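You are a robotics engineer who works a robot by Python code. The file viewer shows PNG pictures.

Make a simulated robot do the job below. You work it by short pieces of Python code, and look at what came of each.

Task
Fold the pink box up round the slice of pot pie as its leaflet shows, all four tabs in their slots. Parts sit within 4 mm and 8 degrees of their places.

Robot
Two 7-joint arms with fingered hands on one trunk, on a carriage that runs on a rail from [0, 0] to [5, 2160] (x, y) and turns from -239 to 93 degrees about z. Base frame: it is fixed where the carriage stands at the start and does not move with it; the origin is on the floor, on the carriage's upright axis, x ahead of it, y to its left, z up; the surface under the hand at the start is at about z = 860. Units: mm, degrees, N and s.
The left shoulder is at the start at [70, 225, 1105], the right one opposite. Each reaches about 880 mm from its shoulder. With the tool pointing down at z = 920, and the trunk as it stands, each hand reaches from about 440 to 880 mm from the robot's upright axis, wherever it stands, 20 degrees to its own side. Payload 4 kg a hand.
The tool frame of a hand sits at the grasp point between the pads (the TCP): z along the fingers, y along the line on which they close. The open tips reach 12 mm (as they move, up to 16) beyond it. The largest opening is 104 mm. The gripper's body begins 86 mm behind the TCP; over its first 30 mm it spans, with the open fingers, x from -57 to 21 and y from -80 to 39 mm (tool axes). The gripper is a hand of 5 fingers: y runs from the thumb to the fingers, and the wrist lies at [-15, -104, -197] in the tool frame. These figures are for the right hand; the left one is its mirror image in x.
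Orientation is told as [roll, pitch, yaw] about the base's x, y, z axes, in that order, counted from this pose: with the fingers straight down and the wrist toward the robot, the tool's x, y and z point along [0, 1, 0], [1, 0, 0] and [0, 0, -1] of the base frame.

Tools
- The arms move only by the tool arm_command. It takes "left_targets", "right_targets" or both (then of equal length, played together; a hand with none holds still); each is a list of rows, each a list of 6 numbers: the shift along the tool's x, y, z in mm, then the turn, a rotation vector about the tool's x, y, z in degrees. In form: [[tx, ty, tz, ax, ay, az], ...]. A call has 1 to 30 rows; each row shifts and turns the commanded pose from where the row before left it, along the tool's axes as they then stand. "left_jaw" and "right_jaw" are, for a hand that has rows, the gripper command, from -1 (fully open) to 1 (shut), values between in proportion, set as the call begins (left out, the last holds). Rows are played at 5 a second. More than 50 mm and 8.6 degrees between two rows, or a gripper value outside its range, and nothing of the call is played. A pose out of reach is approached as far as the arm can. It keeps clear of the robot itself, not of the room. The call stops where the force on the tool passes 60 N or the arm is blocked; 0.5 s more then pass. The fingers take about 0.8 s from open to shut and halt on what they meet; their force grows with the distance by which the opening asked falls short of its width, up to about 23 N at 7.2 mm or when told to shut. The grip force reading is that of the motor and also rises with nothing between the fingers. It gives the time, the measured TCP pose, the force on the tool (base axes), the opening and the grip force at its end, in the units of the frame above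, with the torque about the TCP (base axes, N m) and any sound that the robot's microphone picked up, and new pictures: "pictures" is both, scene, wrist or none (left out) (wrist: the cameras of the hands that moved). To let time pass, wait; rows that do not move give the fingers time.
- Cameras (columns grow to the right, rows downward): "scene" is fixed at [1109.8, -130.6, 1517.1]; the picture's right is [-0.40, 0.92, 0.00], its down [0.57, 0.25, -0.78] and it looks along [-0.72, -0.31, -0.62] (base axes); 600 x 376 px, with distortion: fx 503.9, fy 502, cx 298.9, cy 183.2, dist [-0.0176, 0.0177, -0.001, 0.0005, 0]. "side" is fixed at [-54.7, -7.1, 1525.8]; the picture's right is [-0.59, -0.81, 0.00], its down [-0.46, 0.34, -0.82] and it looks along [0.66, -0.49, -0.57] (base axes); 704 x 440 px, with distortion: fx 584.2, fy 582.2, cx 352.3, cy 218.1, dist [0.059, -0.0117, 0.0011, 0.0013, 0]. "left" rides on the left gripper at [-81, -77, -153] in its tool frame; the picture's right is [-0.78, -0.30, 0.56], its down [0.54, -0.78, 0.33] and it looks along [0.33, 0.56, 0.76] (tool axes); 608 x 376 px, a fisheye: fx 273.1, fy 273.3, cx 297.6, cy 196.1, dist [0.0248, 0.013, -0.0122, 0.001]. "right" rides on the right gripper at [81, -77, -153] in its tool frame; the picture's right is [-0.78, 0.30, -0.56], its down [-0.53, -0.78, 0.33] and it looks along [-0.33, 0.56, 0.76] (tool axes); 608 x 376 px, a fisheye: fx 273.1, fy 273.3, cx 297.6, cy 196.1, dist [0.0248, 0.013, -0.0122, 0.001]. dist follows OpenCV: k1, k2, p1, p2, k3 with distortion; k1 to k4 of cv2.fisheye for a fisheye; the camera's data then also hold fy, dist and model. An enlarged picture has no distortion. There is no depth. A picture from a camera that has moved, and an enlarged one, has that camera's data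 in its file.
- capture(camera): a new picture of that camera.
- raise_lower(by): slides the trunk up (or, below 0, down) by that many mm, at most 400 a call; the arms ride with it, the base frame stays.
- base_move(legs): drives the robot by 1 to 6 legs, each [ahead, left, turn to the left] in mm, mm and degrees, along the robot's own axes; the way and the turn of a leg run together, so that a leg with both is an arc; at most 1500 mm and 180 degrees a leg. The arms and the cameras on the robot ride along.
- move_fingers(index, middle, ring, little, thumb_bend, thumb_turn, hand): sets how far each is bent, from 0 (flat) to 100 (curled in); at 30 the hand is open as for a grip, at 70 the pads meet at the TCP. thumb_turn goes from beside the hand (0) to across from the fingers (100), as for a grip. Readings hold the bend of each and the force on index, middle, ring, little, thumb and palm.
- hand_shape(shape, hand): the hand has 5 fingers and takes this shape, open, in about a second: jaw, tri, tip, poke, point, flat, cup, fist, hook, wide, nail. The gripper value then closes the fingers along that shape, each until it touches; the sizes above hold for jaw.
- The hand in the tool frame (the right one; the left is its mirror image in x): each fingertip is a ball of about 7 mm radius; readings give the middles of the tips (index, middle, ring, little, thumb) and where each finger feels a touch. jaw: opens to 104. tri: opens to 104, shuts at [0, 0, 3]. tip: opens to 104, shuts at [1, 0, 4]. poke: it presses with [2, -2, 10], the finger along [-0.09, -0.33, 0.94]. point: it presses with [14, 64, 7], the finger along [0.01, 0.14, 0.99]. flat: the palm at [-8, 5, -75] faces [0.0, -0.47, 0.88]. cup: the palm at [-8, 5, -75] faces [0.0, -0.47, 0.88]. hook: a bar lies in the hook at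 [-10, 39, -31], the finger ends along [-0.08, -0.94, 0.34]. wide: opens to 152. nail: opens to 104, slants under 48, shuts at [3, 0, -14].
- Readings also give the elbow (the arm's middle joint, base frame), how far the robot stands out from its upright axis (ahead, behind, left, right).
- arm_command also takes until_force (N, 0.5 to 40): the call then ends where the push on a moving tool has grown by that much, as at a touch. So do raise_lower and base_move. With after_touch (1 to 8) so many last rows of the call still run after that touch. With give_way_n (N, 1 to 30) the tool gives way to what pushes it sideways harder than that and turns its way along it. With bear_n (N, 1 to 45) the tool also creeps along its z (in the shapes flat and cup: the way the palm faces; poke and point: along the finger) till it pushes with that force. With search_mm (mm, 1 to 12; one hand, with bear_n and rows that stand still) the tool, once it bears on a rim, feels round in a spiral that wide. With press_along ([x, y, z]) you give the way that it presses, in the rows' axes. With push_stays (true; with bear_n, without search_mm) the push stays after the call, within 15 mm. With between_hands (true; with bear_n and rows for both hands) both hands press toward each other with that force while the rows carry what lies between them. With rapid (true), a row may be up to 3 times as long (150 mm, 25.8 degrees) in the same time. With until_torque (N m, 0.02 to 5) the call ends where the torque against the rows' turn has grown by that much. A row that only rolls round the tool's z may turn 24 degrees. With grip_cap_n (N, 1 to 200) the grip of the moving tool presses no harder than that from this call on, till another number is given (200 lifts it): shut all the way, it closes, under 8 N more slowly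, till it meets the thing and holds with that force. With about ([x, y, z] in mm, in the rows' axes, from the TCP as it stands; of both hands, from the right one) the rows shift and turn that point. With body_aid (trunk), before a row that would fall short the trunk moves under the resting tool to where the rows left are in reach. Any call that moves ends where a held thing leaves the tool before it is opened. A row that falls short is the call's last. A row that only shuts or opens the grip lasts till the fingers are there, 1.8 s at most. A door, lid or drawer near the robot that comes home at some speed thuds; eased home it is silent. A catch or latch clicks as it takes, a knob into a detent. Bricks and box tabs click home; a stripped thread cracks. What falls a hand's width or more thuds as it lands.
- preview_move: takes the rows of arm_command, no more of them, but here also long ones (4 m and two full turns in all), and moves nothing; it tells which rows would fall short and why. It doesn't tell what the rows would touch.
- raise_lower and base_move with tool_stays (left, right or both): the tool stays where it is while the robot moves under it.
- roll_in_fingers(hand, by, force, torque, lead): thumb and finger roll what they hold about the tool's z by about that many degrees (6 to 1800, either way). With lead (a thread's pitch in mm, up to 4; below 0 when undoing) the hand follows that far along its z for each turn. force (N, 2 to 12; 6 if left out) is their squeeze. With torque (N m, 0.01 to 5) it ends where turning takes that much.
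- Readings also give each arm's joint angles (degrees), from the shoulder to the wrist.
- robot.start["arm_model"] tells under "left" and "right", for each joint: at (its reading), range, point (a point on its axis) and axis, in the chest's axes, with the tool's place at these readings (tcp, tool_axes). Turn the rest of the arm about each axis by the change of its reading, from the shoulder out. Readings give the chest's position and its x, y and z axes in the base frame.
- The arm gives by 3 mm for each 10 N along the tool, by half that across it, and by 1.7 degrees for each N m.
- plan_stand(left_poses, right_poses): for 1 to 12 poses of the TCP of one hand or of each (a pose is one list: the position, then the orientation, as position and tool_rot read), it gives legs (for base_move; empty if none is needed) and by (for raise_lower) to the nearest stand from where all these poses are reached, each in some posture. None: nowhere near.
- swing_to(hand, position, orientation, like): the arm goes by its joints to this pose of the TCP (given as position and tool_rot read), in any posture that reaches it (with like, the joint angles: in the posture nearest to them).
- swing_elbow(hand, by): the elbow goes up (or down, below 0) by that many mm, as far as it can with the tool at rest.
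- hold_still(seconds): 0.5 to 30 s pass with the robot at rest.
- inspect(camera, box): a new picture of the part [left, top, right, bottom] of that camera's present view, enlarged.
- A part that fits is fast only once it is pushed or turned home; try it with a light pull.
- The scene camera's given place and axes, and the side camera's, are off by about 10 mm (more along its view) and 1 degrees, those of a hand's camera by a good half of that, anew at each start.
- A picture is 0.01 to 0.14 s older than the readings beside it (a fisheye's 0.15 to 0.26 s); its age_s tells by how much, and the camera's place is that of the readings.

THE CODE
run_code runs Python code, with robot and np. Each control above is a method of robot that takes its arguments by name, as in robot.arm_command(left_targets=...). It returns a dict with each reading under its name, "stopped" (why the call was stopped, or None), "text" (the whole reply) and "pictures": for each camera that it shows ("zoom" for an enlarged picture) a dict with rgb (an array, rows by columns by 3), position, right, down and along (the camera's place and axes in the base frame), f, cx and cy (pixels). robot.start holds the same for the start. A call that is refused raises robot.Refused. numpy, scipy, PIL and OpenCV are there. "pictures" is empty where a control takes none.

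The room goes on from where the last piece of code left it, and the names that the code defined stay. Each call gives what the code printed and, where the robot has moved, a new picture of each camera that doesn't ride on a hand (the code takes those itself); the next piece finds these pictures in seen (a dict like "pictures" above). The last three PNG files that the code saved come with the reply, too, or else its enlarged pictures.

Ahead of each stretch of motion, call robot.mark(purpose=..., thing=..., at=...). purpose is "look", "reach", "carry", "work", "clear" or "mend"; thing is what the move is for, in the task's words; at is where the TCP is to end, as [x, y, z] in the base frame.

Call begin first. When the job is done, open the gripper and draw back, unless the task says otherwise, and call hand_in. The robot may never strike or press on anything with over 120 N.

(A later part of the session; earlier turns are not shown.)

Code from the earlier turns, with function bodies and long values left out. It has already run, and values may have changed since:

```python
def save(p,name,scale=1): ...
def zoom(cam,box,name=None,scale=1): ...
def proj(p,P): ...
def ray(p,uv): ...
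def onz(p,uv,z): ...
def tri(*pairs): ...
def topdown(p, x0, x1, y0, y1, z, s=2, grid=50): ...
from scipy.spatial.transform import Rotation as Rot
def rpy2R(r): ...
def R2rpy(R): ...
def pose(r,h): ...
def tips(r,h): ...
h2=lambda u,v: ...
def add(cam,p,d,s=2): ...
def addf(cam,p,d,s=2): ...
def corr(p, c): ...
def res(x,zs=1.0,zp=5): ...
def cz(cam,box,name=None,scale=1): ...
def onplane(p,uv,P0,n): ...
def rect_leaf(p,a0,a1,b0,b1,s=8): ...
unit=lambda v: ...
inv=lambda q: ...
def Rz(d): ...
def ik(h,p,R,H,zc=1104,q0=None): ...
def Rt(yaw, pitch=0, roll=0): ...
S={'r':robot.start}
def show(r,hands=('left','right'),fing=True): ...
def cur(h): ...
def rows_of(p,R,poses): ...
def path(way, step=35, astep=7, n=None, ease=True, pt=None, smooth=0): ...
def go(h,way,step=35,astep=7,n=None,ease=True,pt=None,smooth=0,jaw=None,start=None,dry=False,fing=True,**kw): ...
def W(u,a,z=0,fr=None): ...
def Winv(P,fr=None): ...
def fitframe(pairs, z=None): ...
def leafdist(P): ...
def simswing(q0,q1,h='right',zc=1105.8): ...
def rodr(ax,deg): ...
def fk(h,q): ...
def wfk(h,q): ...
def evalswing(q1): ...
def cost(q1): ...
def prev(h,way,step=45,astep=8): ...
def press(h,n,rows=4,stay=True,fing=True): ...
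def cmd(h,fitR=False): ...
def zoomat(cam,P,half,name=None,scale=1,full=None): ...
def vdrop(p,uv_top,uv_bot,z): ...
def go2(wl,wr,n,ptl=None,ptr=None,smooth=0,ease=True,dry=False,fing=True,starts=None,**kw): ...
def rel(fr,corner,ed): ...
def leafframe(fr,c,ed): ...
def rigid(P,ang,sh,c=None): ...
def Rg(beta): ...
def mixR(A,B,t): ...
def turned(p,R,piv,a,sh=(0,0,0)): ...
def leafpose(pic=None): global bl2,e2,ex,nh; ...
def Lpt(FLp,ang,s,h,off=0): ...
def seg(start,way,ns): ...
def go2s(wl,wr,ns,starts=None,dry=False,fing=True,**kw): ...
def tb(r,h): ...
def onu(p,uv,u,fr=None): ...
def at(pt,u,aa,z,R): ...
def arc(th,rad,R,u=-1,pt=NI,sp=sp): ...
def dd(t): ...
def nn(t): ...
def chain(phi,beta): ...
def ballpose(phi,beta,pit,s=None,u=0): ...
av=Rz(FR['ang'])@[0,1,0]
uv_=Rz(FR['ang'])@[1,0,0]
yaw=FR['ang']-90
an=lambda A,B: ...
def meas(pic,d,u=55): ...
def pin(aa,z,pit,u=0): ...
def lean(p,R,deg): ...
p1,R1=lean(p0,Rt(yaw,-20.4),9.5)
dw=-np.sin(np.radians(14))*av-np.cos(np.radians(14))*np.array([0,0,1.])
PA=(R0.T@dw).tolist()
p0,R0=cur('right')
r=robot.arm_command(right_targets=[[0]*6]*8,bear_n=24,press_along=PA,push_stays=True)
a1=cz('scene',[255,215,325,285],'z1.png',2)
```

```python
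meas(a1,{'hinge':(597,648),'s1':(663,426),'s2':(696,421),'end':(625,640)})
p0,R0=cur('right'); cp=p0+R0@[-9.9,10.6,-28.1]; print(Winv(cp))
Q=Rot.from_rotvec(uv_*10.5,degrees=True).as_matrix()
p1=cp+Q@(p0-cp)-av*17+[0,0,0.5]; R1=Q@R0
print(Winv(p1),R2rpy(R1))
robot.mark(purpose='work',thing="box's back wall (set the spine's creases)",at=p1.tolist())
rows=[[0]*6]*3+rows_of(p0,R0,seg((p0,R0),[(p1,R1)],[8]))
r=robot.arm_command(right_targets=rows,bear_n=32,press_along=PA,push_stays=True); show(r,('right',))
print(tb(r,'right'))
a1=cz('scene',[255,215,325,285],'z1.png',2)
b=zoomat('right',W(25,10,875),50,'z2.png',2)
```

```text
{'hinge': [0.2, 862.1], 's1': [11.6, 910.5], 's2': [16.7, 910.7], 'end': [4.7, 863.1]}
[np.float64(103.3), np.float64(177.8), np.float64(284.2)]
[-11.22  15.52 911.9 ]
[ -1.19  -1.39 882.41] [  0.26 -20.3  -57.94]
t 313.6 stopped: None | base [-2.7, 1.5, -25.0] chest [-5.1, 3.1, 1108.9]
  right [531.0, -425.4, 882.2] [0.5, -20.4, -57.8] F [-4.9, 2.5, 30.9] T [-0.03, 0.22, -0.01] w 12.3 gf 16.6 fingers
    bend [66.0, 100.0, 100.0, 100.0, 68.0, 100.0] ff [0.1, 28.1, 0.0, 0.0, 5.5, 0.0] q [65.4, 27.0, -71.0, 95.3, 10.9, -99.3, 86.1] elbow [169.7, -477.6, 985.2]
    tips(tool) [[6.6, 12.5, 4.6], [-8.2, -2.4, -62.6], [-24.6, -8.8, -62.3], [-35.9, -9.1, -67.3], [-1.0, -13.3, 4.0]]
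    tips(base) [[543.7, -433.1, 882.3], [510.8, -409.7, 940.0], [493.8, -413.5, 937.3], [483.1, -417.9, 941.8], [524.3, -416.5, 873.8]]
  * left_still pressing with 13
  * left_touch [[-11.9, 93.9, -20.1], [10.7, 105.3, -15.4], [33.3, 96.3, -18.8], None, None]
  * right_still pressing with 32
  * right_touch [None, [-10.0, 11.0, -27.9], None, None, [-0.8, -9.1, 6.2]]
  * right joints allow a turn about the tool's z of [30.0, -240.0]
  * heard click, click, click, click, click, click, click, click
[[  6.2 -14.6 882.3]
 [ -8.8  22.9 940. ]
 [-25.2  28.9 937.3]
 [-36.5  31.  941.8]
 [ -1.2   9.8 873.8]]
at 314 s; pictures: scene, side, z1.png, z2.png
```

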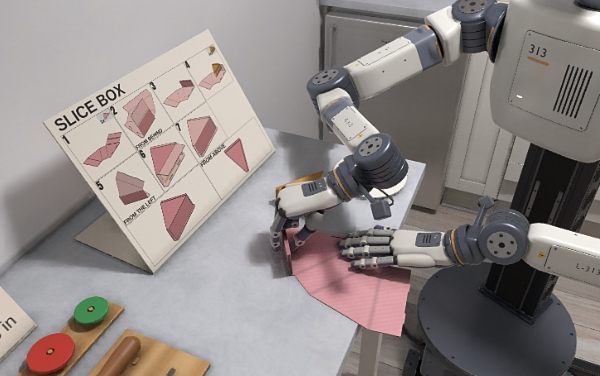

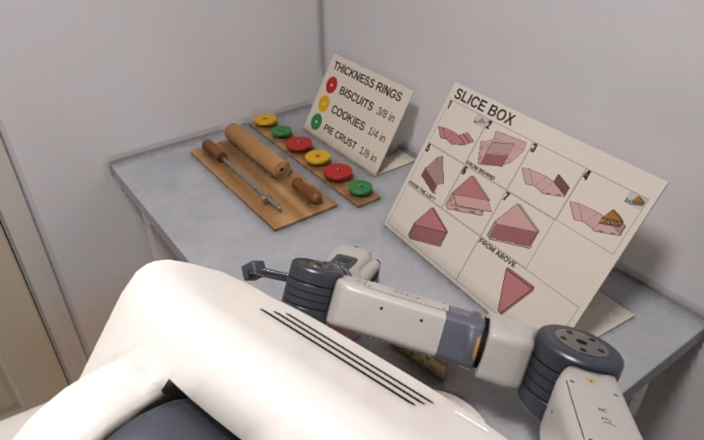

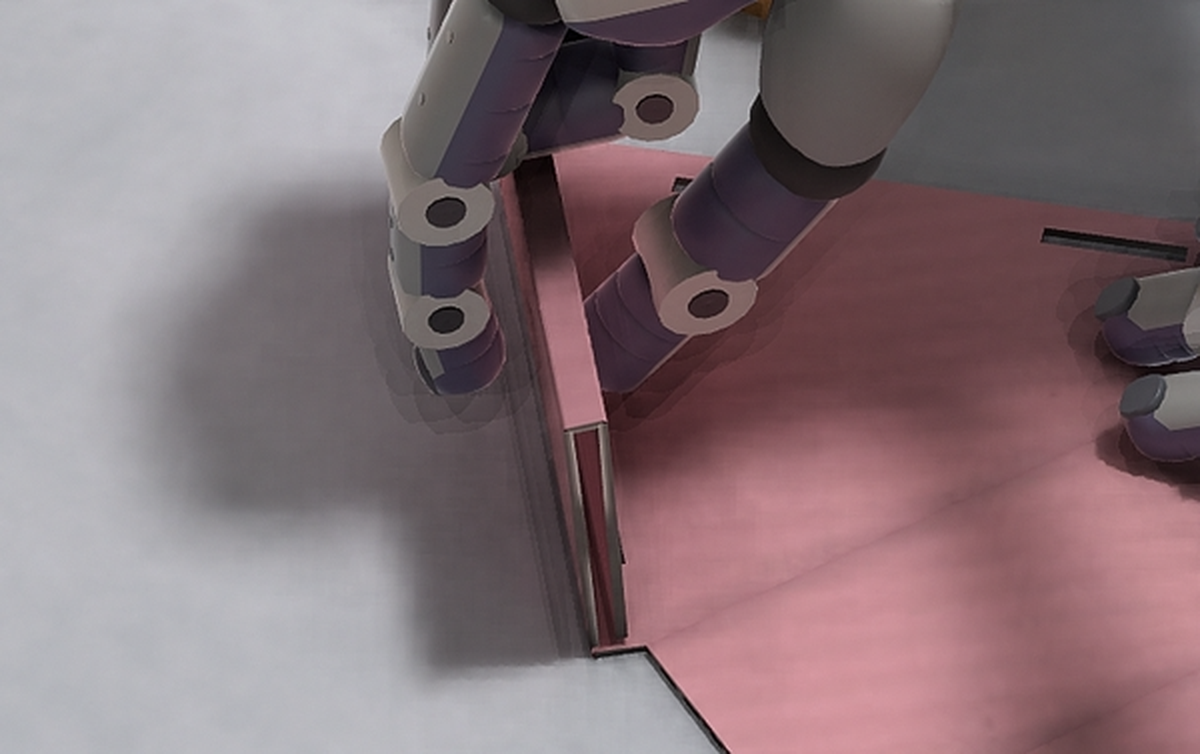

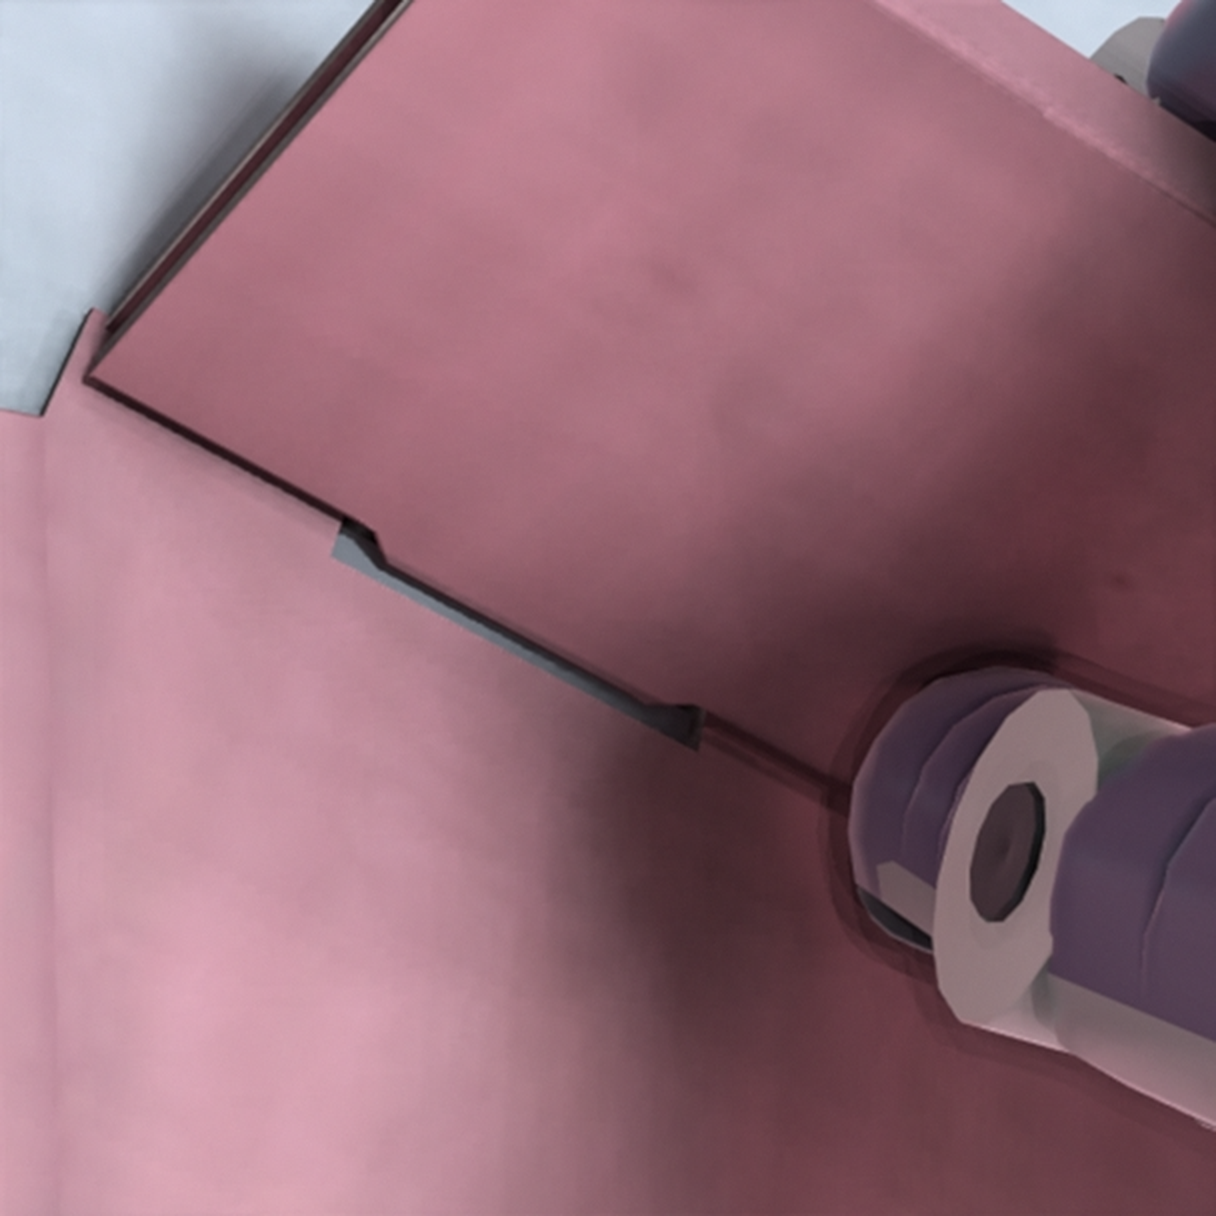

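```python
meas(a1,{'hinge':(597,648),'s1':(570,432),'s2':(602,426),'end':(621,637)})
r=robot.move_fingers(hand='right',thumb_bend=59); show(r,('right',))
p0,R0=cur('right'); cp=p0+R0@[-10,11,-28]; print(Winv(cp))
Q=Rot.from_rotvec(-uv_*4.5,degrees=True).as_matrix()
p1=cp+Q@(p0-cp)-av*10.5+[0,0,-1.5]; R1=Q@R0
print(Winv(p1),R2rpy(R1))
rows=[[0]*6]*1+rows_of(p0,R0,seg((p0,R0),[(p1,R1)],[7]))
r=robot.arm_command(right_targets=rows,bear_n=36,press_along=(R0.T@[0,0,-1]).tolist(),push_stays=True); show(r,('right',))
print(tb(r,'right'))
a1=cz('scene',[255,215,325,285],'z1.png',2)
b=zoomat('right',W(25,10,875),50,'z2.png',2)
```

```text
{'hinge': [0.2, 862.1], 's1': [-2.8, 911.7], 's2': [2.2, 912.1], 'end': [4.1, 863.9]}
[np.float64(86.6), np.float64(174.9), np.float64(267.8)]
t 314.9 stopped: None | base [-2.7, 1.5, -25.0] chest [-3.3, 3.6, 1110.2]
  right [532.6, -427.3, 882.9] [0.6, -20.4, -57.9] F [0.0, -1.1, 30.8] T [0.03, 0.3, 0.04] w 20.2 gf 15.7 fingers
    bend [66.0, 100.0, 100.0, 100.0, 59.0, 100.0] ff [0.0, 24.8, 0.1, 0.0, 6.4, 0.0] q [65.5, 27.1, -70.9, 95.0, 10.9, -99.0, 86.0] elbow [171.6, -479.5, 984.0]
    tips(tool) [[6.6, 12.5, 4.6], [-9.4, -1.5, -62.6], [-24.6, -8.8, -62.3], [-35.9, -9.1, -67.3], [-0.1, -21.9, 2.9]]
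    tips(base) [[545.3, -435.0, 883.0], [511.8, -413.0, 941.0], [495.3, -415.4, 938.0], [484.7, -419.8, 942.5], [522.2, -410.8, 872.5]]
  * left_mean force [1.82, -2.35, 12.73]
  * left_still pressing with 13
  * left_touch [[-12.4, 94.4, -19.7], [10.6, 104.0, -15.2], [32.3, 95.1, -17.6], None, None]
  * right_mean force [-1.0, -0.53, 31.14]
  * right_touch [None, [-9.9, 10.7, -27.7], None, None, [3.0, -25.0, 12.6]]
  * heard click, click, click, click, click, click
[-10.28  -4.18 912.88]
[  0.01 -16.56 881.46] [  0.65 -24.9  -57.92]
t 317.1 stopped: None | base [-2.7, 1.5, -25.0] chest [-5.3, 3.8, 1108.6]
  right [537.1, -431.6, 880.4] [1.1, -23.7, -57.6] F [-9.1, 8.6, 35.2] T [0.67, 0.42, 0.07] w 19.8 gf 20.1 fingers
    bend [66.0, 100.0, 100.0, 100.0, 57.0, 100.0] ff [0.0, 6.9, 0.0, 0.0, 32.6, 0.1] q [65.1, 27.1, -72.2, 94.6, 7.5, -97.5, 87.0] elbow [170.7, -477.4, 984.3]
    tips(tool) [[6.6, 12.5, 4.6], [-9.4, -1.5, -62.6], [-24.6, -8.8, -62.3], [-35.9, -9.1, -67.3], [-1.2, -21.1, 2.2]]
    tips(base) [[549.8, -439.2, 881.3], [514.0, -414.9, 936.9], [497.7, -417.6, 933.5], [486.9, -421.9, 937.7], [526.2, -416.7, 869.9]]
  * left_still pressing with 13
  * left_touch [[-12.4, 93.7, -18.8], [10.4, 105.1, -14.4], None, None, None]
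  * right_still pressing with 36
  * right_touch [None, [-9.8, 7.4, -29.2], None, None, [1.1, -22.5, 9.5]]
  * right joints allow a turn about the tool's z of [40.0, -240.0]
  * heard click, click, click, click
[[  8.1 -23.  881.3]
 [ -9.   16.8 936.9]
 [-24.1  23.3 933.5]
 [-35.5  25.6 937.7]
 [  0.4   8.7 869.9]]
at 317 s; pictures: scene, side, z1.png, z2.png
```

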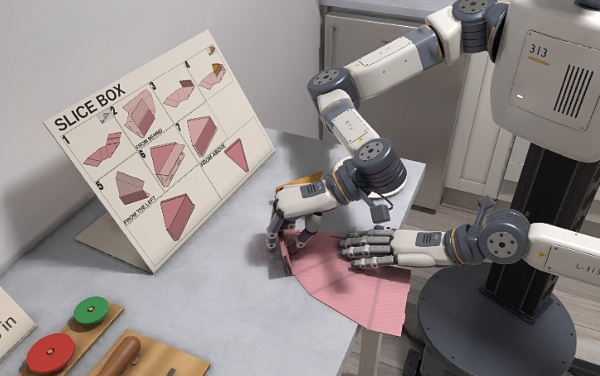

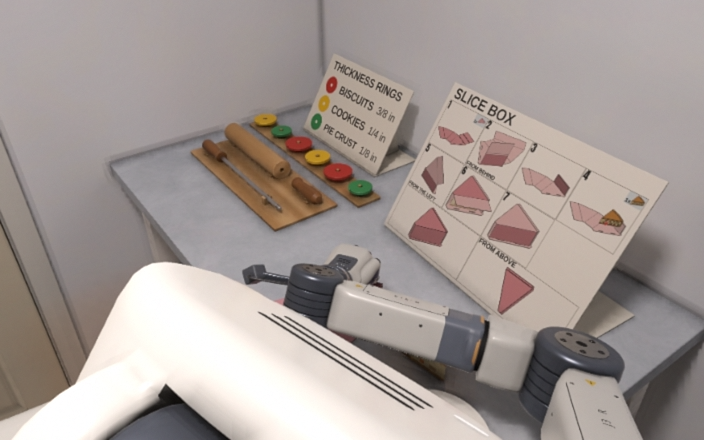

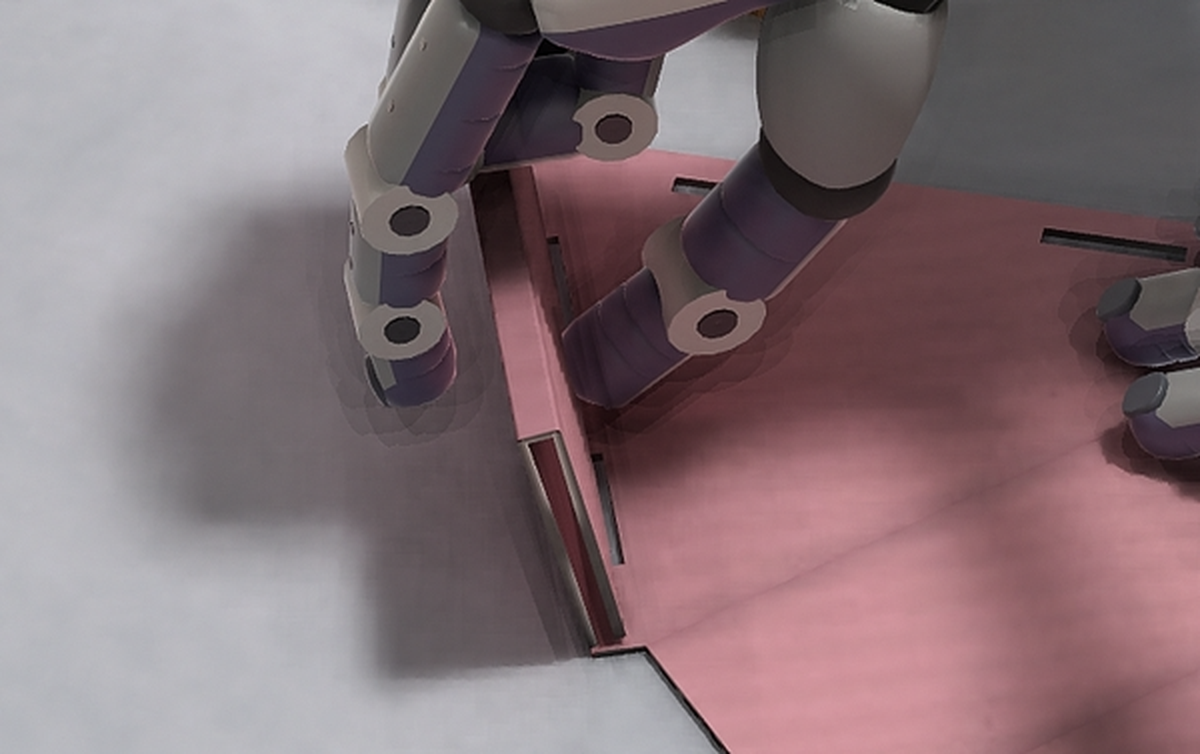

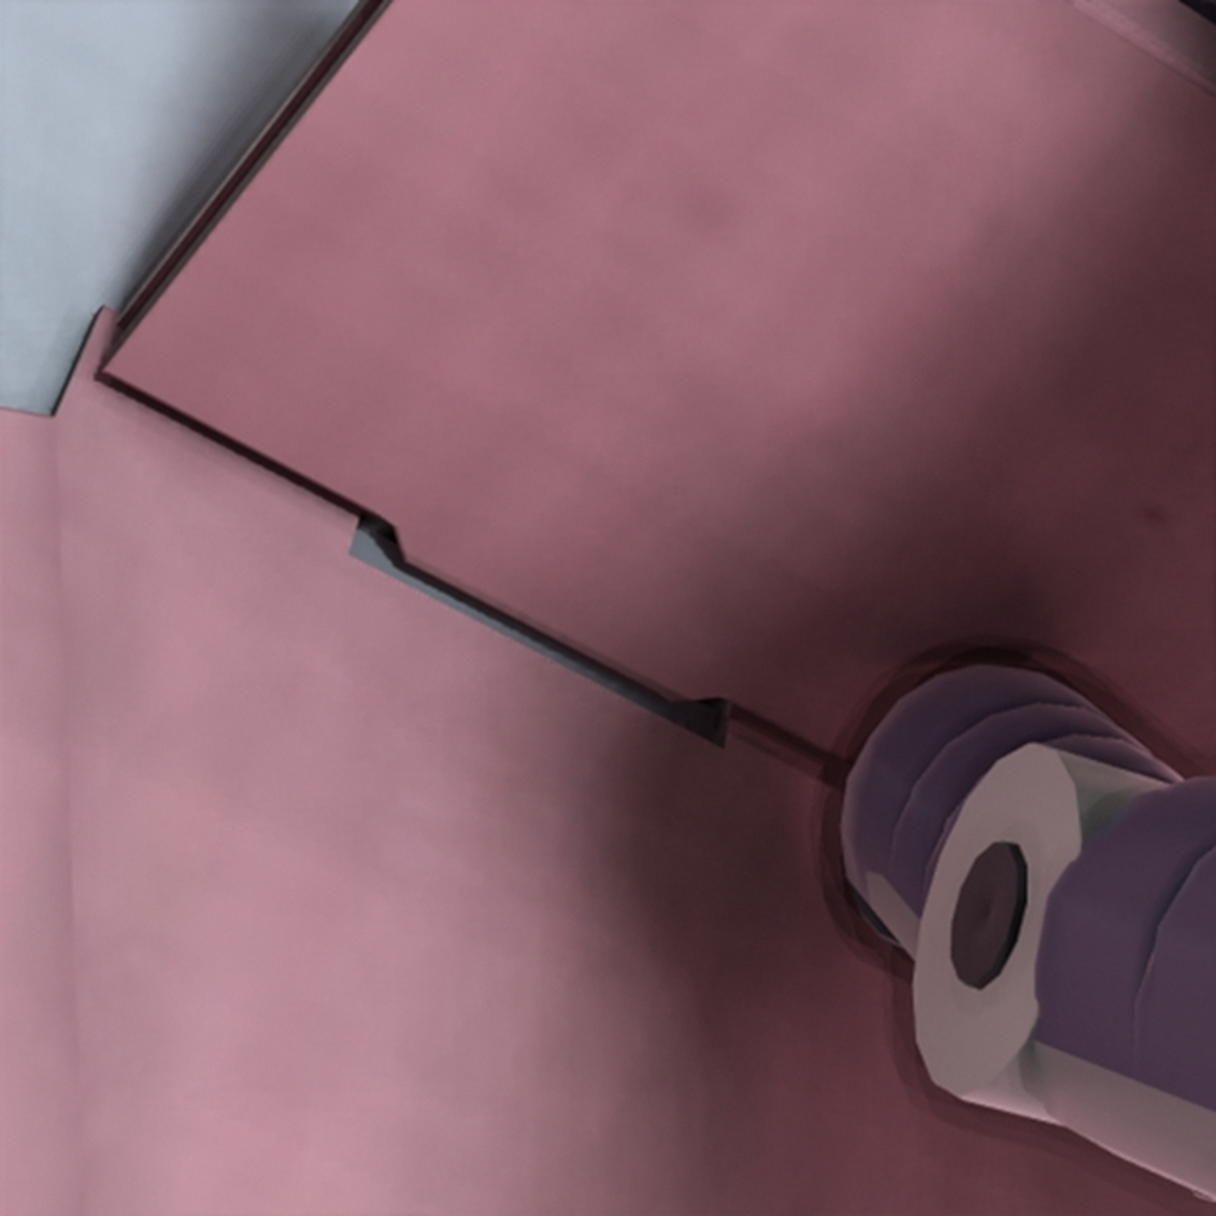

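```python
meas(a1,{'hinge':(597,648),'s1':(523,442),'s2':(554,436),'end':(619,636)})
p0,R0=cur('right'); cp=p0+R0@[-9.8,8,-29]; print(Winv(cp))
Q=Rot.from_rotvec(uv_*6,degrees=True).as_matrix()
p1=cp+Q@(p0-cp)+av*8+[0,0,3]; R1=Q@R0
print(Winv(p1),R2rpy(R1))
robot.mark(purpose='work',thing="box's back wall (upright)",at=p1.tolist())
rows=rows_of(p0,R0,seg((p0,R0),[(p1,R1)],[7]))
r=robot.arm_command(right_targets=rows,bear_n=18,press_along=(R0.T@[0,0,-1]).tolist(),push_stays=True); show(r,('right',))
print(tb(r,'right'))
a1=cz('scene',[255,215,325,285],'z1.png',2)
b=zoomat('right',W(25,10,875),50,'z2.png',2)
```

```text
{'hinge': [0.2, 862.1], 's1': [-10.0, 910.8], 's2': [-5.2, 911.2], 'end': [3.8, 864.2]}
[np.float64(78.1), np.float64(174.4), np.float64(259.1)]
[ -8.85  -5.45 909.99]
[  1.48   1.36 883.11] [  1.06 -17.7  -57.59]
t 319.0 stopped: None | base [-2.7, 1.5, -25.0] chest [-1.3, 2.2, 1109.8]
  right [535.7, -430.3, 880.9] [0.0, -18.4, -57.5] F [4.8, -2.1, 17.5] T [-0.03, 0.27, 0.04] w 19.8 gf 8.8 fingers
    bend [66.0, 100.0, 100.0, 100.0, 59.0, 100.0] ff [0.0, 15.4, 0.1, 0.1, 1.9, 0.0] q [65.5, 26.7, -69.5, 93.9, 12.5, -98.9, 84.2] elbow [172.1, -474.2, 987.4]
    tips(tool) [[6.6, 12.5, 4.6], [-8.6, -0.6, -60.3], [-24.6, -8.8, -62.3], [-35.9, -9.1, -67.3], [-1.2, -21.4, 2.0]]
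    tips(base) [[548.4, -438.0, 880.5], [517.9, -418.4, 937.9], [499.9, -419.9, 937.2], [489.4, -424.4, 941.9], [524.1, -414.4, 872.2]]
  * left_still pressing with 13
  * left_touch [[-11.8, 95.3, -18.9], [10.1, 105.6, -14.4], None, None, None]
  * right_still pressing with 18
  * right_touch [None, [-9.9, 11.0, -28.0], None, None, [1.8, -24.6, 12.4]]
  * right joints allow a turn about the tool's z of [30.0, -230.0]
  * heard click, click
[[  7.5 -21.2 880.5]
 [ -7.5  11.7 937.9]
 [-23.5  20.2 937.2]
 [-34.8  22.1 941.9]
 [ -0.1  11.8 872.2]]
at 319 s; pictures: scene, side, z1.png, z2.png
```

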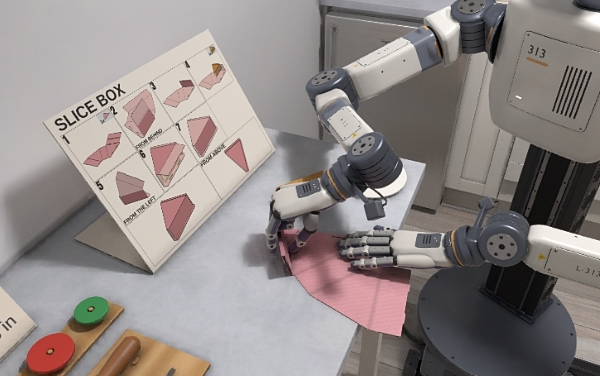

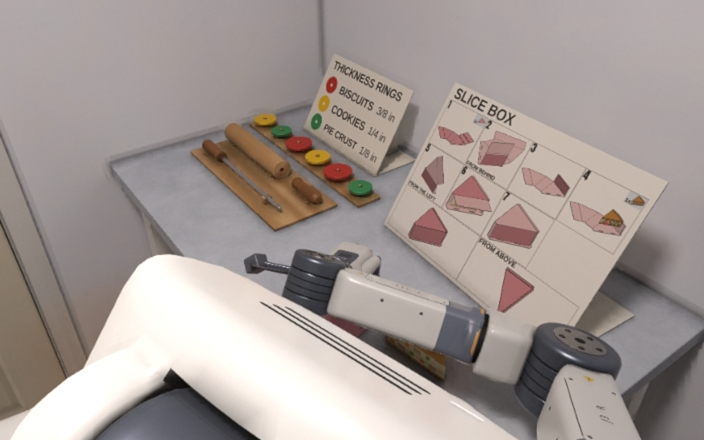

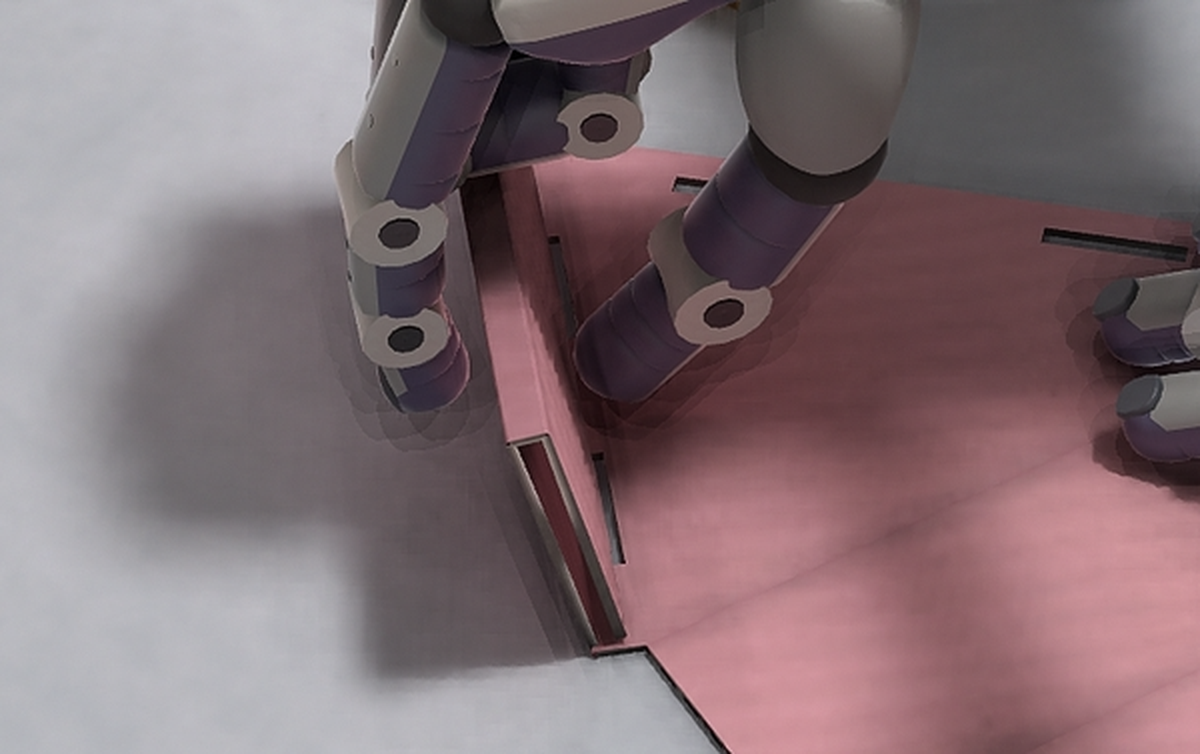

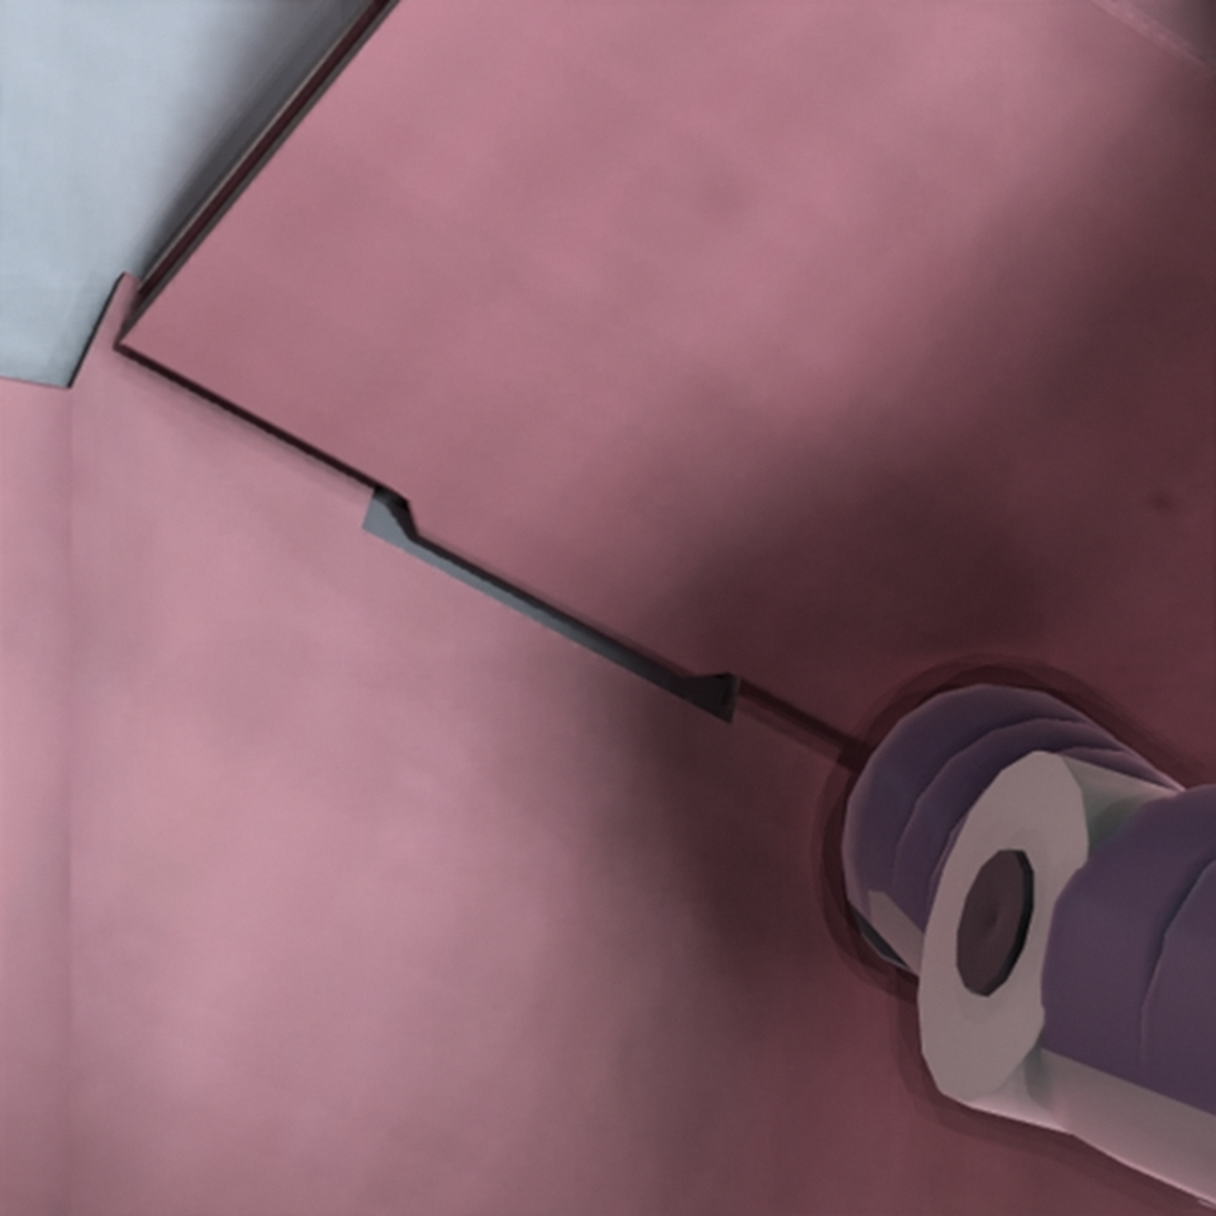

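```python
meas(a1,{'hinge':(597,648),'s1':(513,446),'s2':(545,439),'end':(619,636)})
p0,R0=cur('right'); p1=p0+av*12+[0,0,1.5]
robot.mark(purpose='work',thing="box's back wall (upright)",at=p1.tolist())
rows=rows_of(p0,R0,seg((p0,R0),[(p1,R0)],[6]))
r=robot.arm_command(right_targets=rows,bear_n=14,press_along=(R0.T@[0,0,-1]).tolist(),push_stays=True); show(r,('right',))
print(tb(r,'right'))
a1=cz('scene',[255,215,325,285],'z1.png',2)
b=zoomat('right',W(25,10,875),50,'z2.png',2)
```

```text
{'hinge': [0.2, 862.1], 's1': [-11.6, 910.1], 's2': [-6.6, 910.8], 'end': [3.8, 864.2]}
[np.float64(76.2), np.float64(172.4), np.float64(257.4)]
t 320.7 stopped: stopped in row 6 (right hand): the held thing left the tool; the commanded pose is now the measured one | base [-2.7, 1.6, -25.0] chest [-2.4, 1.0, 1109.3]
  right [532.4, -424.1, 883.5] [-0.2, -18.6, -57.5] F [0.8, 0.1, 1.7] T [-0.02, 0.04, 0.02] w 21.7 gf 1.0 fingers
    bend [66.0, 100.0, 100.0, 100.0, 58.0, 100.0] ff [0.0, 1.8, 0.1, 0.0, 0.1, 0.0] q [65.3, 26.6, -69.5, 95.3, 12.2, -100.4, 84.5] elbow [173.4, -481.1, 985.4]
    tips(tool) [[6.6, 12.5, 4.6], [-8.6, -2.6, -61.4], [-24.6, -8.8, -62.3], [-35.9, -9.1, -67.3], [-1.5, -22.3, 3.1]]
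    tips(base) [[545.1, -431.8, 883.1], [513.5, -410.0, 940.9], [496.7, -413.4, 939.8], [486.1, -417.9, 944.5], [520.3, -407.9, 873.5]]
  * left_still pressing with 13
  * left_touch [[-11.4, 93.6, -18.8], [10.7, 104.7, -14.8], None, None, None]
  * right_touch [None, [-9.5, 10.8, -27.8], None, None, None]
  * right joints allow a turn about the tool's z of [90.0, -240.0]
  * stopped in row 6 (right hand) the held thing left the tool; the commanded pose is now the measured one
[[  8.1 -14.3 883.1]
 [ -6.7  21.2 940.9]
 [-22.7  27.4 939.8]
 [-34.   29.4 944.5]
 [  0.1  19.2 873.5]]
at 321 s; pictures: scene, side, z1.png, z2.png
```

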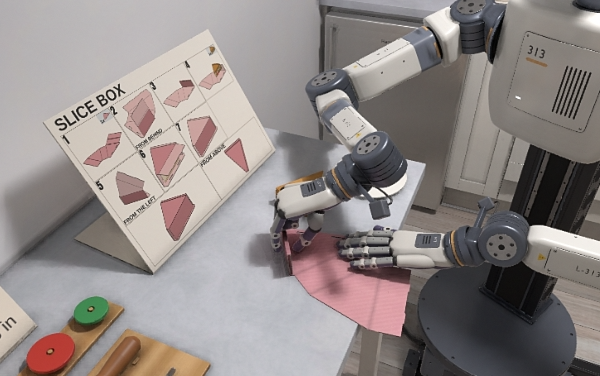

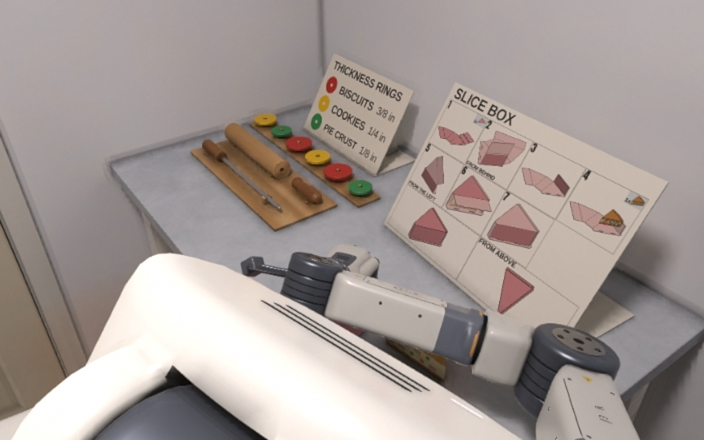

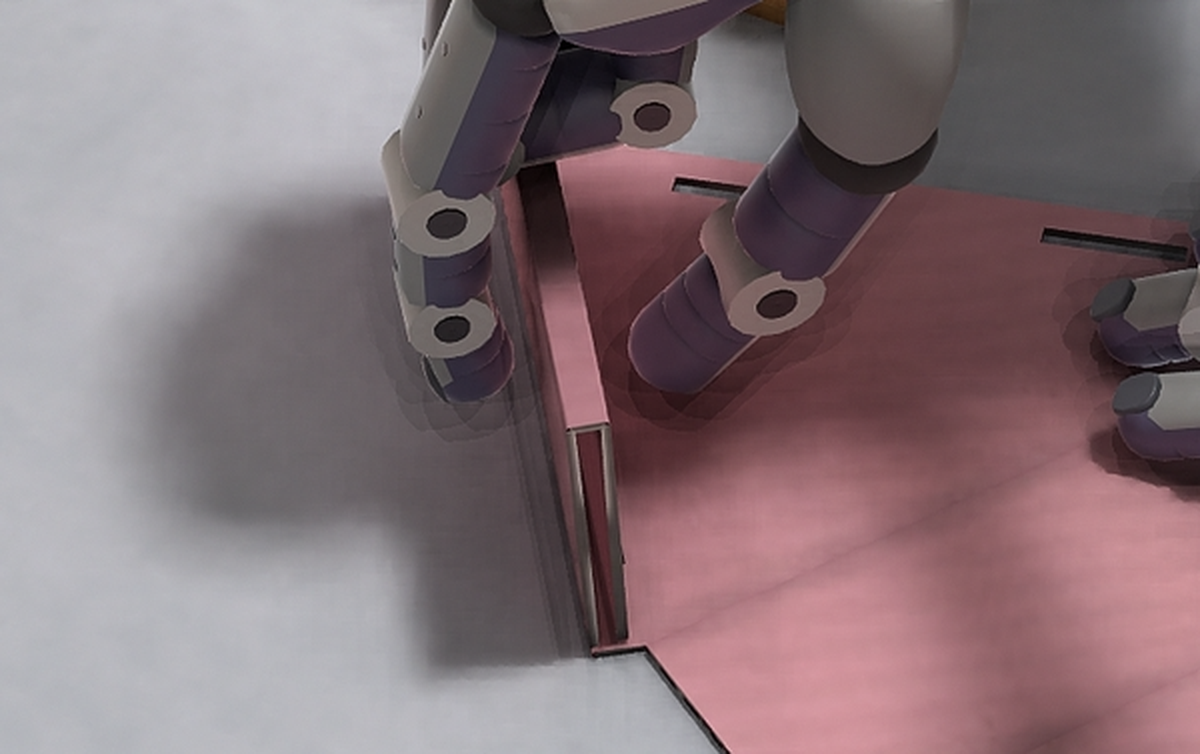

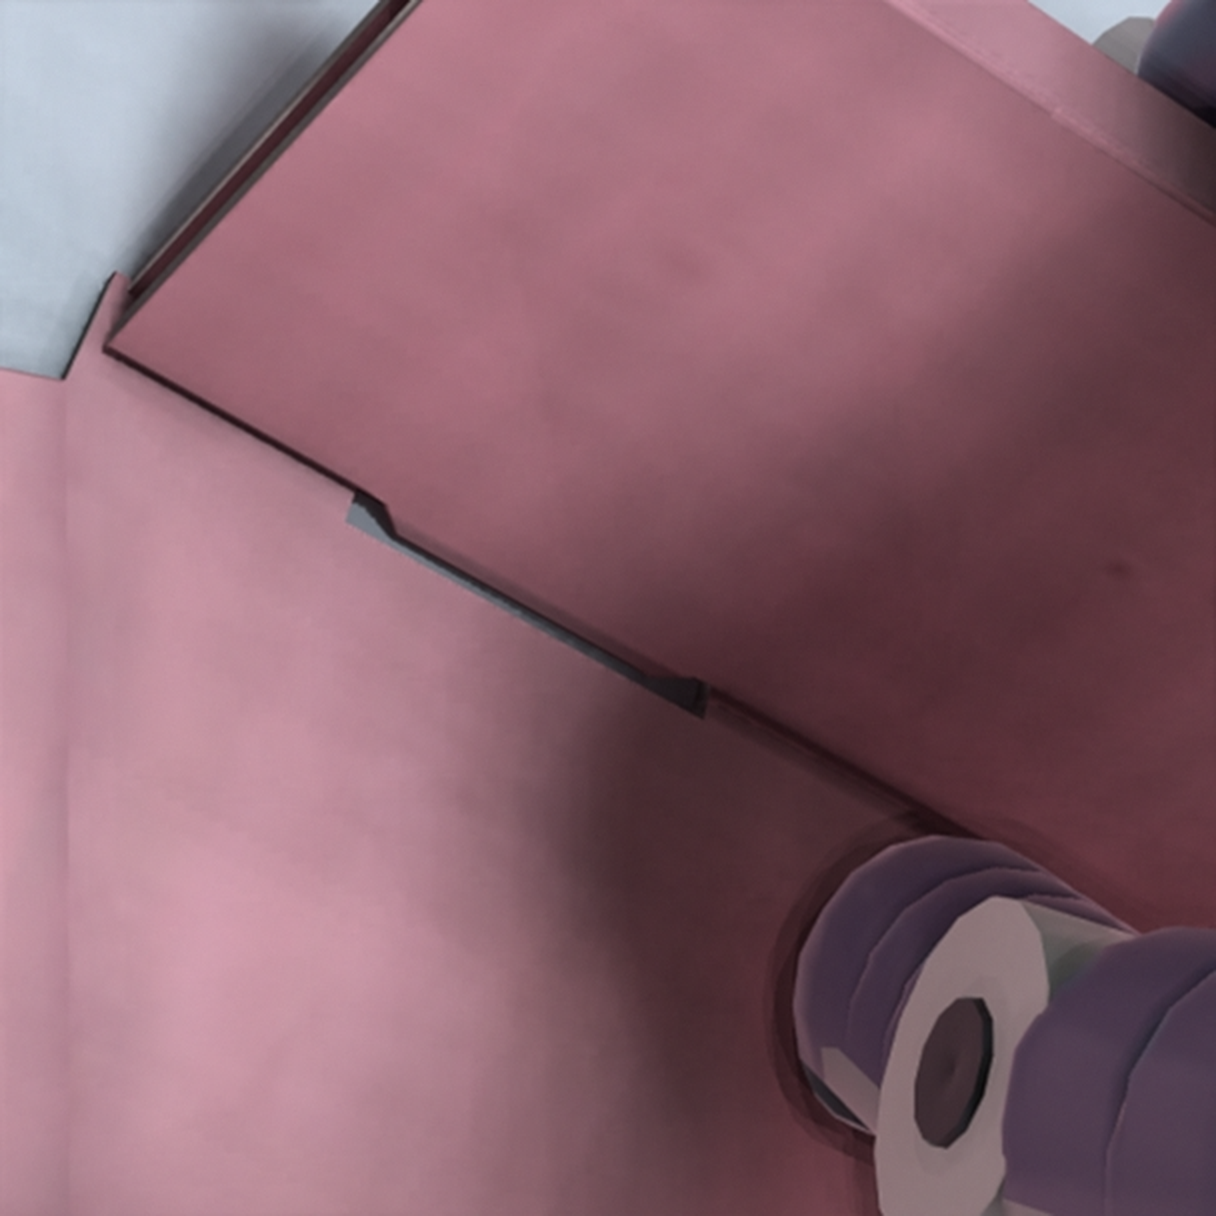

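```python
p1=robot.capture(camera='scene'); p2=robot.capture(camera='side')
from PIL import Image
Image.fromarray(p1['pictures']['scene']['rgb']).resize((1200,752)).save('s1.png')
Image.fromarray(p2['pictures']['side']['rgb']).resize((1408,880)).save('s2.png')
z=robot.inspect(camera='scene',box=[160,170,420,333])
Image.fromarray(z['pictures']['zoom']['rgb']).save('s3.png')
print(z['pictures']['zoom']['rgb'].shape)
print(robot.start.keys())
```

```text
(377, 600, 3)
dict_keys(['stopped', 'text', 'time_s', 'left_position', 'left_tool_rot', 'left_contact_force', 'left_ft_torque', 'left_grip_width', 'left_grip_force', 'left_shape', 'left_bend', 'left_finger forces', 'left_fingertips', 'left_joint angles', 'left_elbow', 'right_position', 'right_tool_rot', 'right_contact_force', 'right_ft_torque', 'right_grip_width', 'right_grip_force', 'right_shape', 'right_bend', 'right_finger forces', 'right_fingertips', 'right_joint angles', 'right_elbow', 'trunk travel left (down, up)', 'robot x, y, heading', 'stands out', 'chest position', 'chest axes', 'pictures', 'arm_model'])
at 321 s; pictures: s1.png, s2.png, s3.png
```

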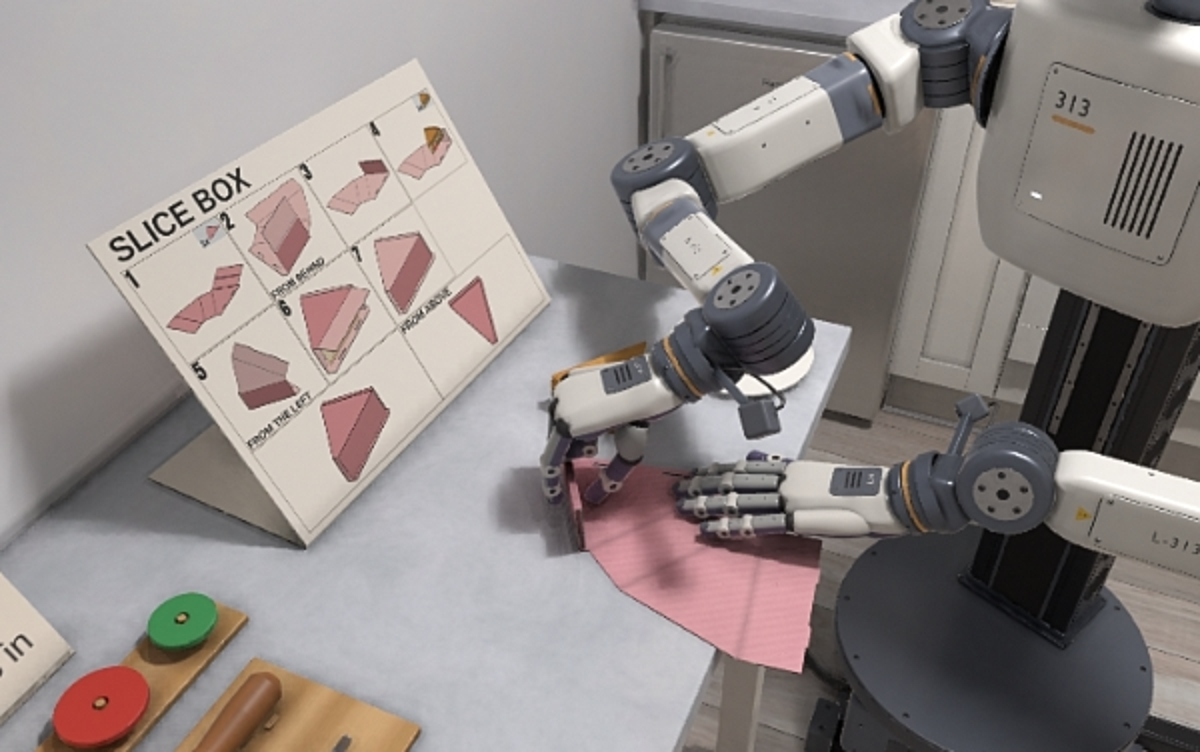

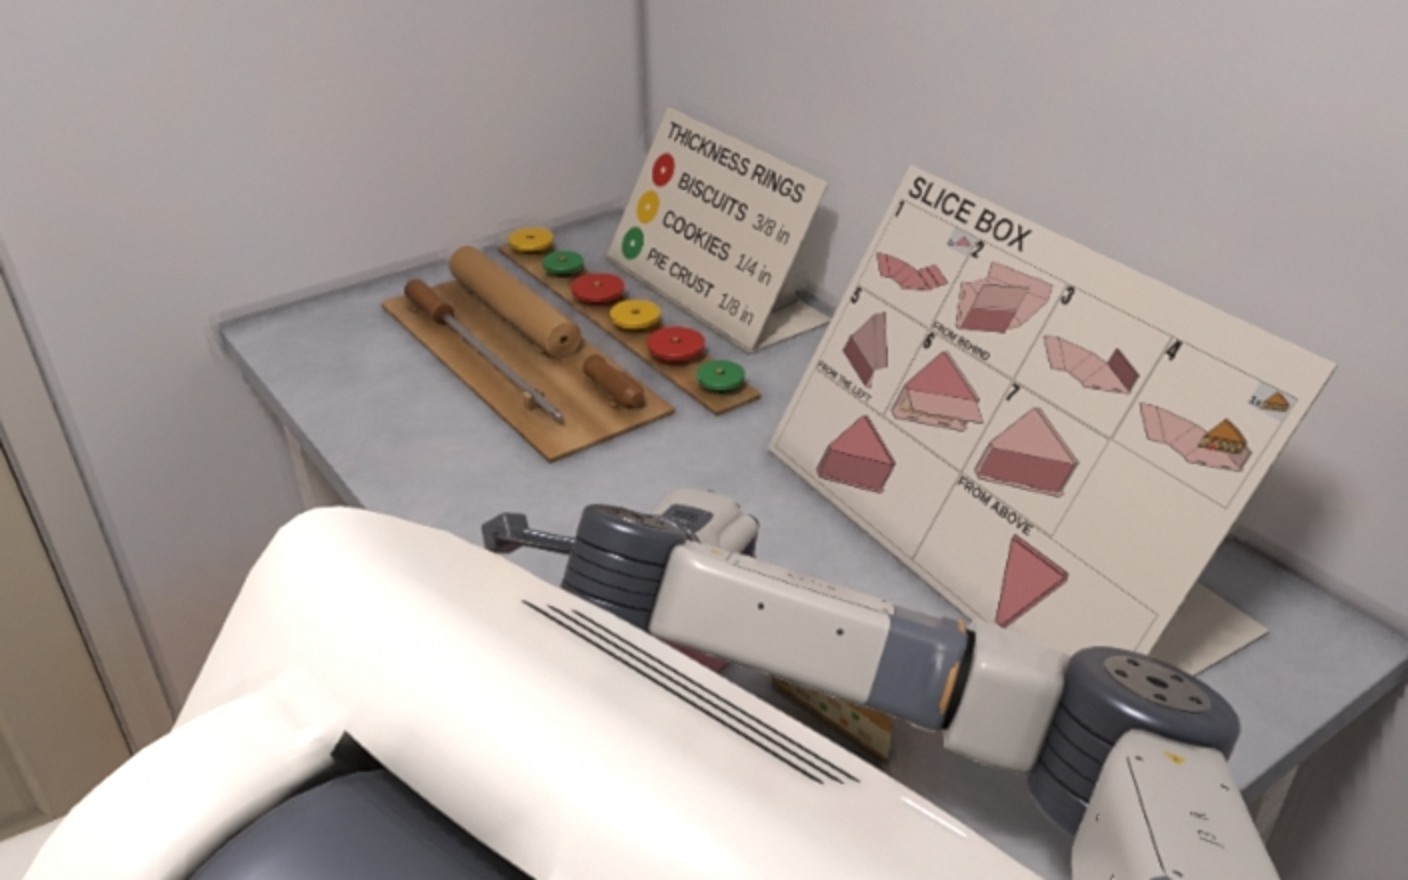

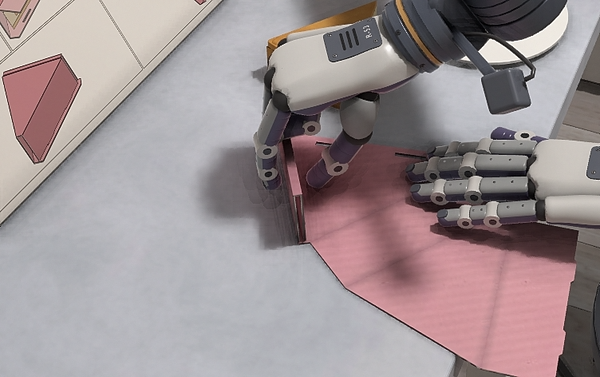

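```python
cz('side',[480,150,660,262],'l1.png',2)
cz('side',[390,135,570,247],'l2.png',2)
cz('side',[400,200,600,325],'l3.png',2)
r=S['r']; show(r)
print(tb(r,'right')); print(tb(r,'left'))
```

```text
t 320.7 stopped: stopped in row 6 (right hand): the held thing left the tool; the commanded pose is now the measured one | base [-2.7, 1.6, -25.0] chest [-2.4, 1.0, 1109.3]
  left [460.8, -247.0, 811.6] [0.5, -20.0, -84.5] F [0.6, 1.4, 14.0] T [-1.25, -0.22, -0.01] w 0.1 gf 0.1 flat
    bend [0.0, 0.0, 0.0, 0.0, 32.0, 0.0] ff [2.6, 10.9, 0.3, 0.0, 0.0, 0.0] q [61.6, 36.4, -81.4, 107.6, 49.5, -33.2, 19.0] elbow [465.7, 236.9, 978.0]
    tips(tool) [[-11.7, 95.8, -23.8], [11.2, 105.9, -19.5], [33.3, 98.4, -24.2], [54.9, 76.7, -36.6], [-41.5, 57.0, -47.1]]
    tips(base) [[456.8, -329.7, 866.6], [480.7, -338.3, 866.2], [501.8, -327.5, 868.3], [520.8, -300.9, 872.7], [422.7, -288.4, 875.0]]
  right [532.4, -424.1, 883.5] [-0.2, -18.6, -57.5] F [0.8, 0.1, 1.7] T [-0.02, 0.04, 0.02] w 21.7 gf 1.0 fingers
    bend [66.0, 100.0, 100.0, 100.0, 58.0, 100.0] ff [0.0, 1.8, 0.1, 0.0, 0.1, 0.0] q [65.3, 26.6, -69.5, 95.3, 12.2, -100.4, 84.5] elbow [173.4, -481.1, 985.4]
    tips(tool) [[6.6, 12.5, 4.6], [-8.6, -2.6, -61.4], [-24.6, -8.8, -62.3], [-35.9, -9.1, -67.3], [-1.5, -22.3, 3.1]]
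    tips(base) [[545.1, -431.8, 883.1], [513.5, -410.0, 940.9], [496.7, -413.4, 939.8], [486.1, -417.9, 944.5], [520.3, -407.9, 873.5]]
  * left_still pressing with 13
  * left_touch [[-11.4, 93.6, -18.8], [10.7, 104.7, -14.8], None, None, None]
  * right_touch [None, [-9.5, 10.8, -27.8], None, None, None]
  * right joints allow a turn about the tool's z of [90.0, -240.0]
  * stopped in row 6 (right hand) the held thing left the tool; the commanded pose is now the measured one
[[  8.1 -14.3 883.1]
 [ -6.7  21.2 940.9]
 [-22.7  27.4 939.8]
 [-34.   29.4 944.5]
 [  0.1  19.2 873.5]]
[[-11.  119.4 866.6]
 [  4.4  99.2 866.2]
 [ 28.   96.9 868.3]
 [ 58.4 109.  872.7]
 [-17.4 172.5 875. ]]
at 321 s; pictures: l1.png, l2.png, l3.png
```

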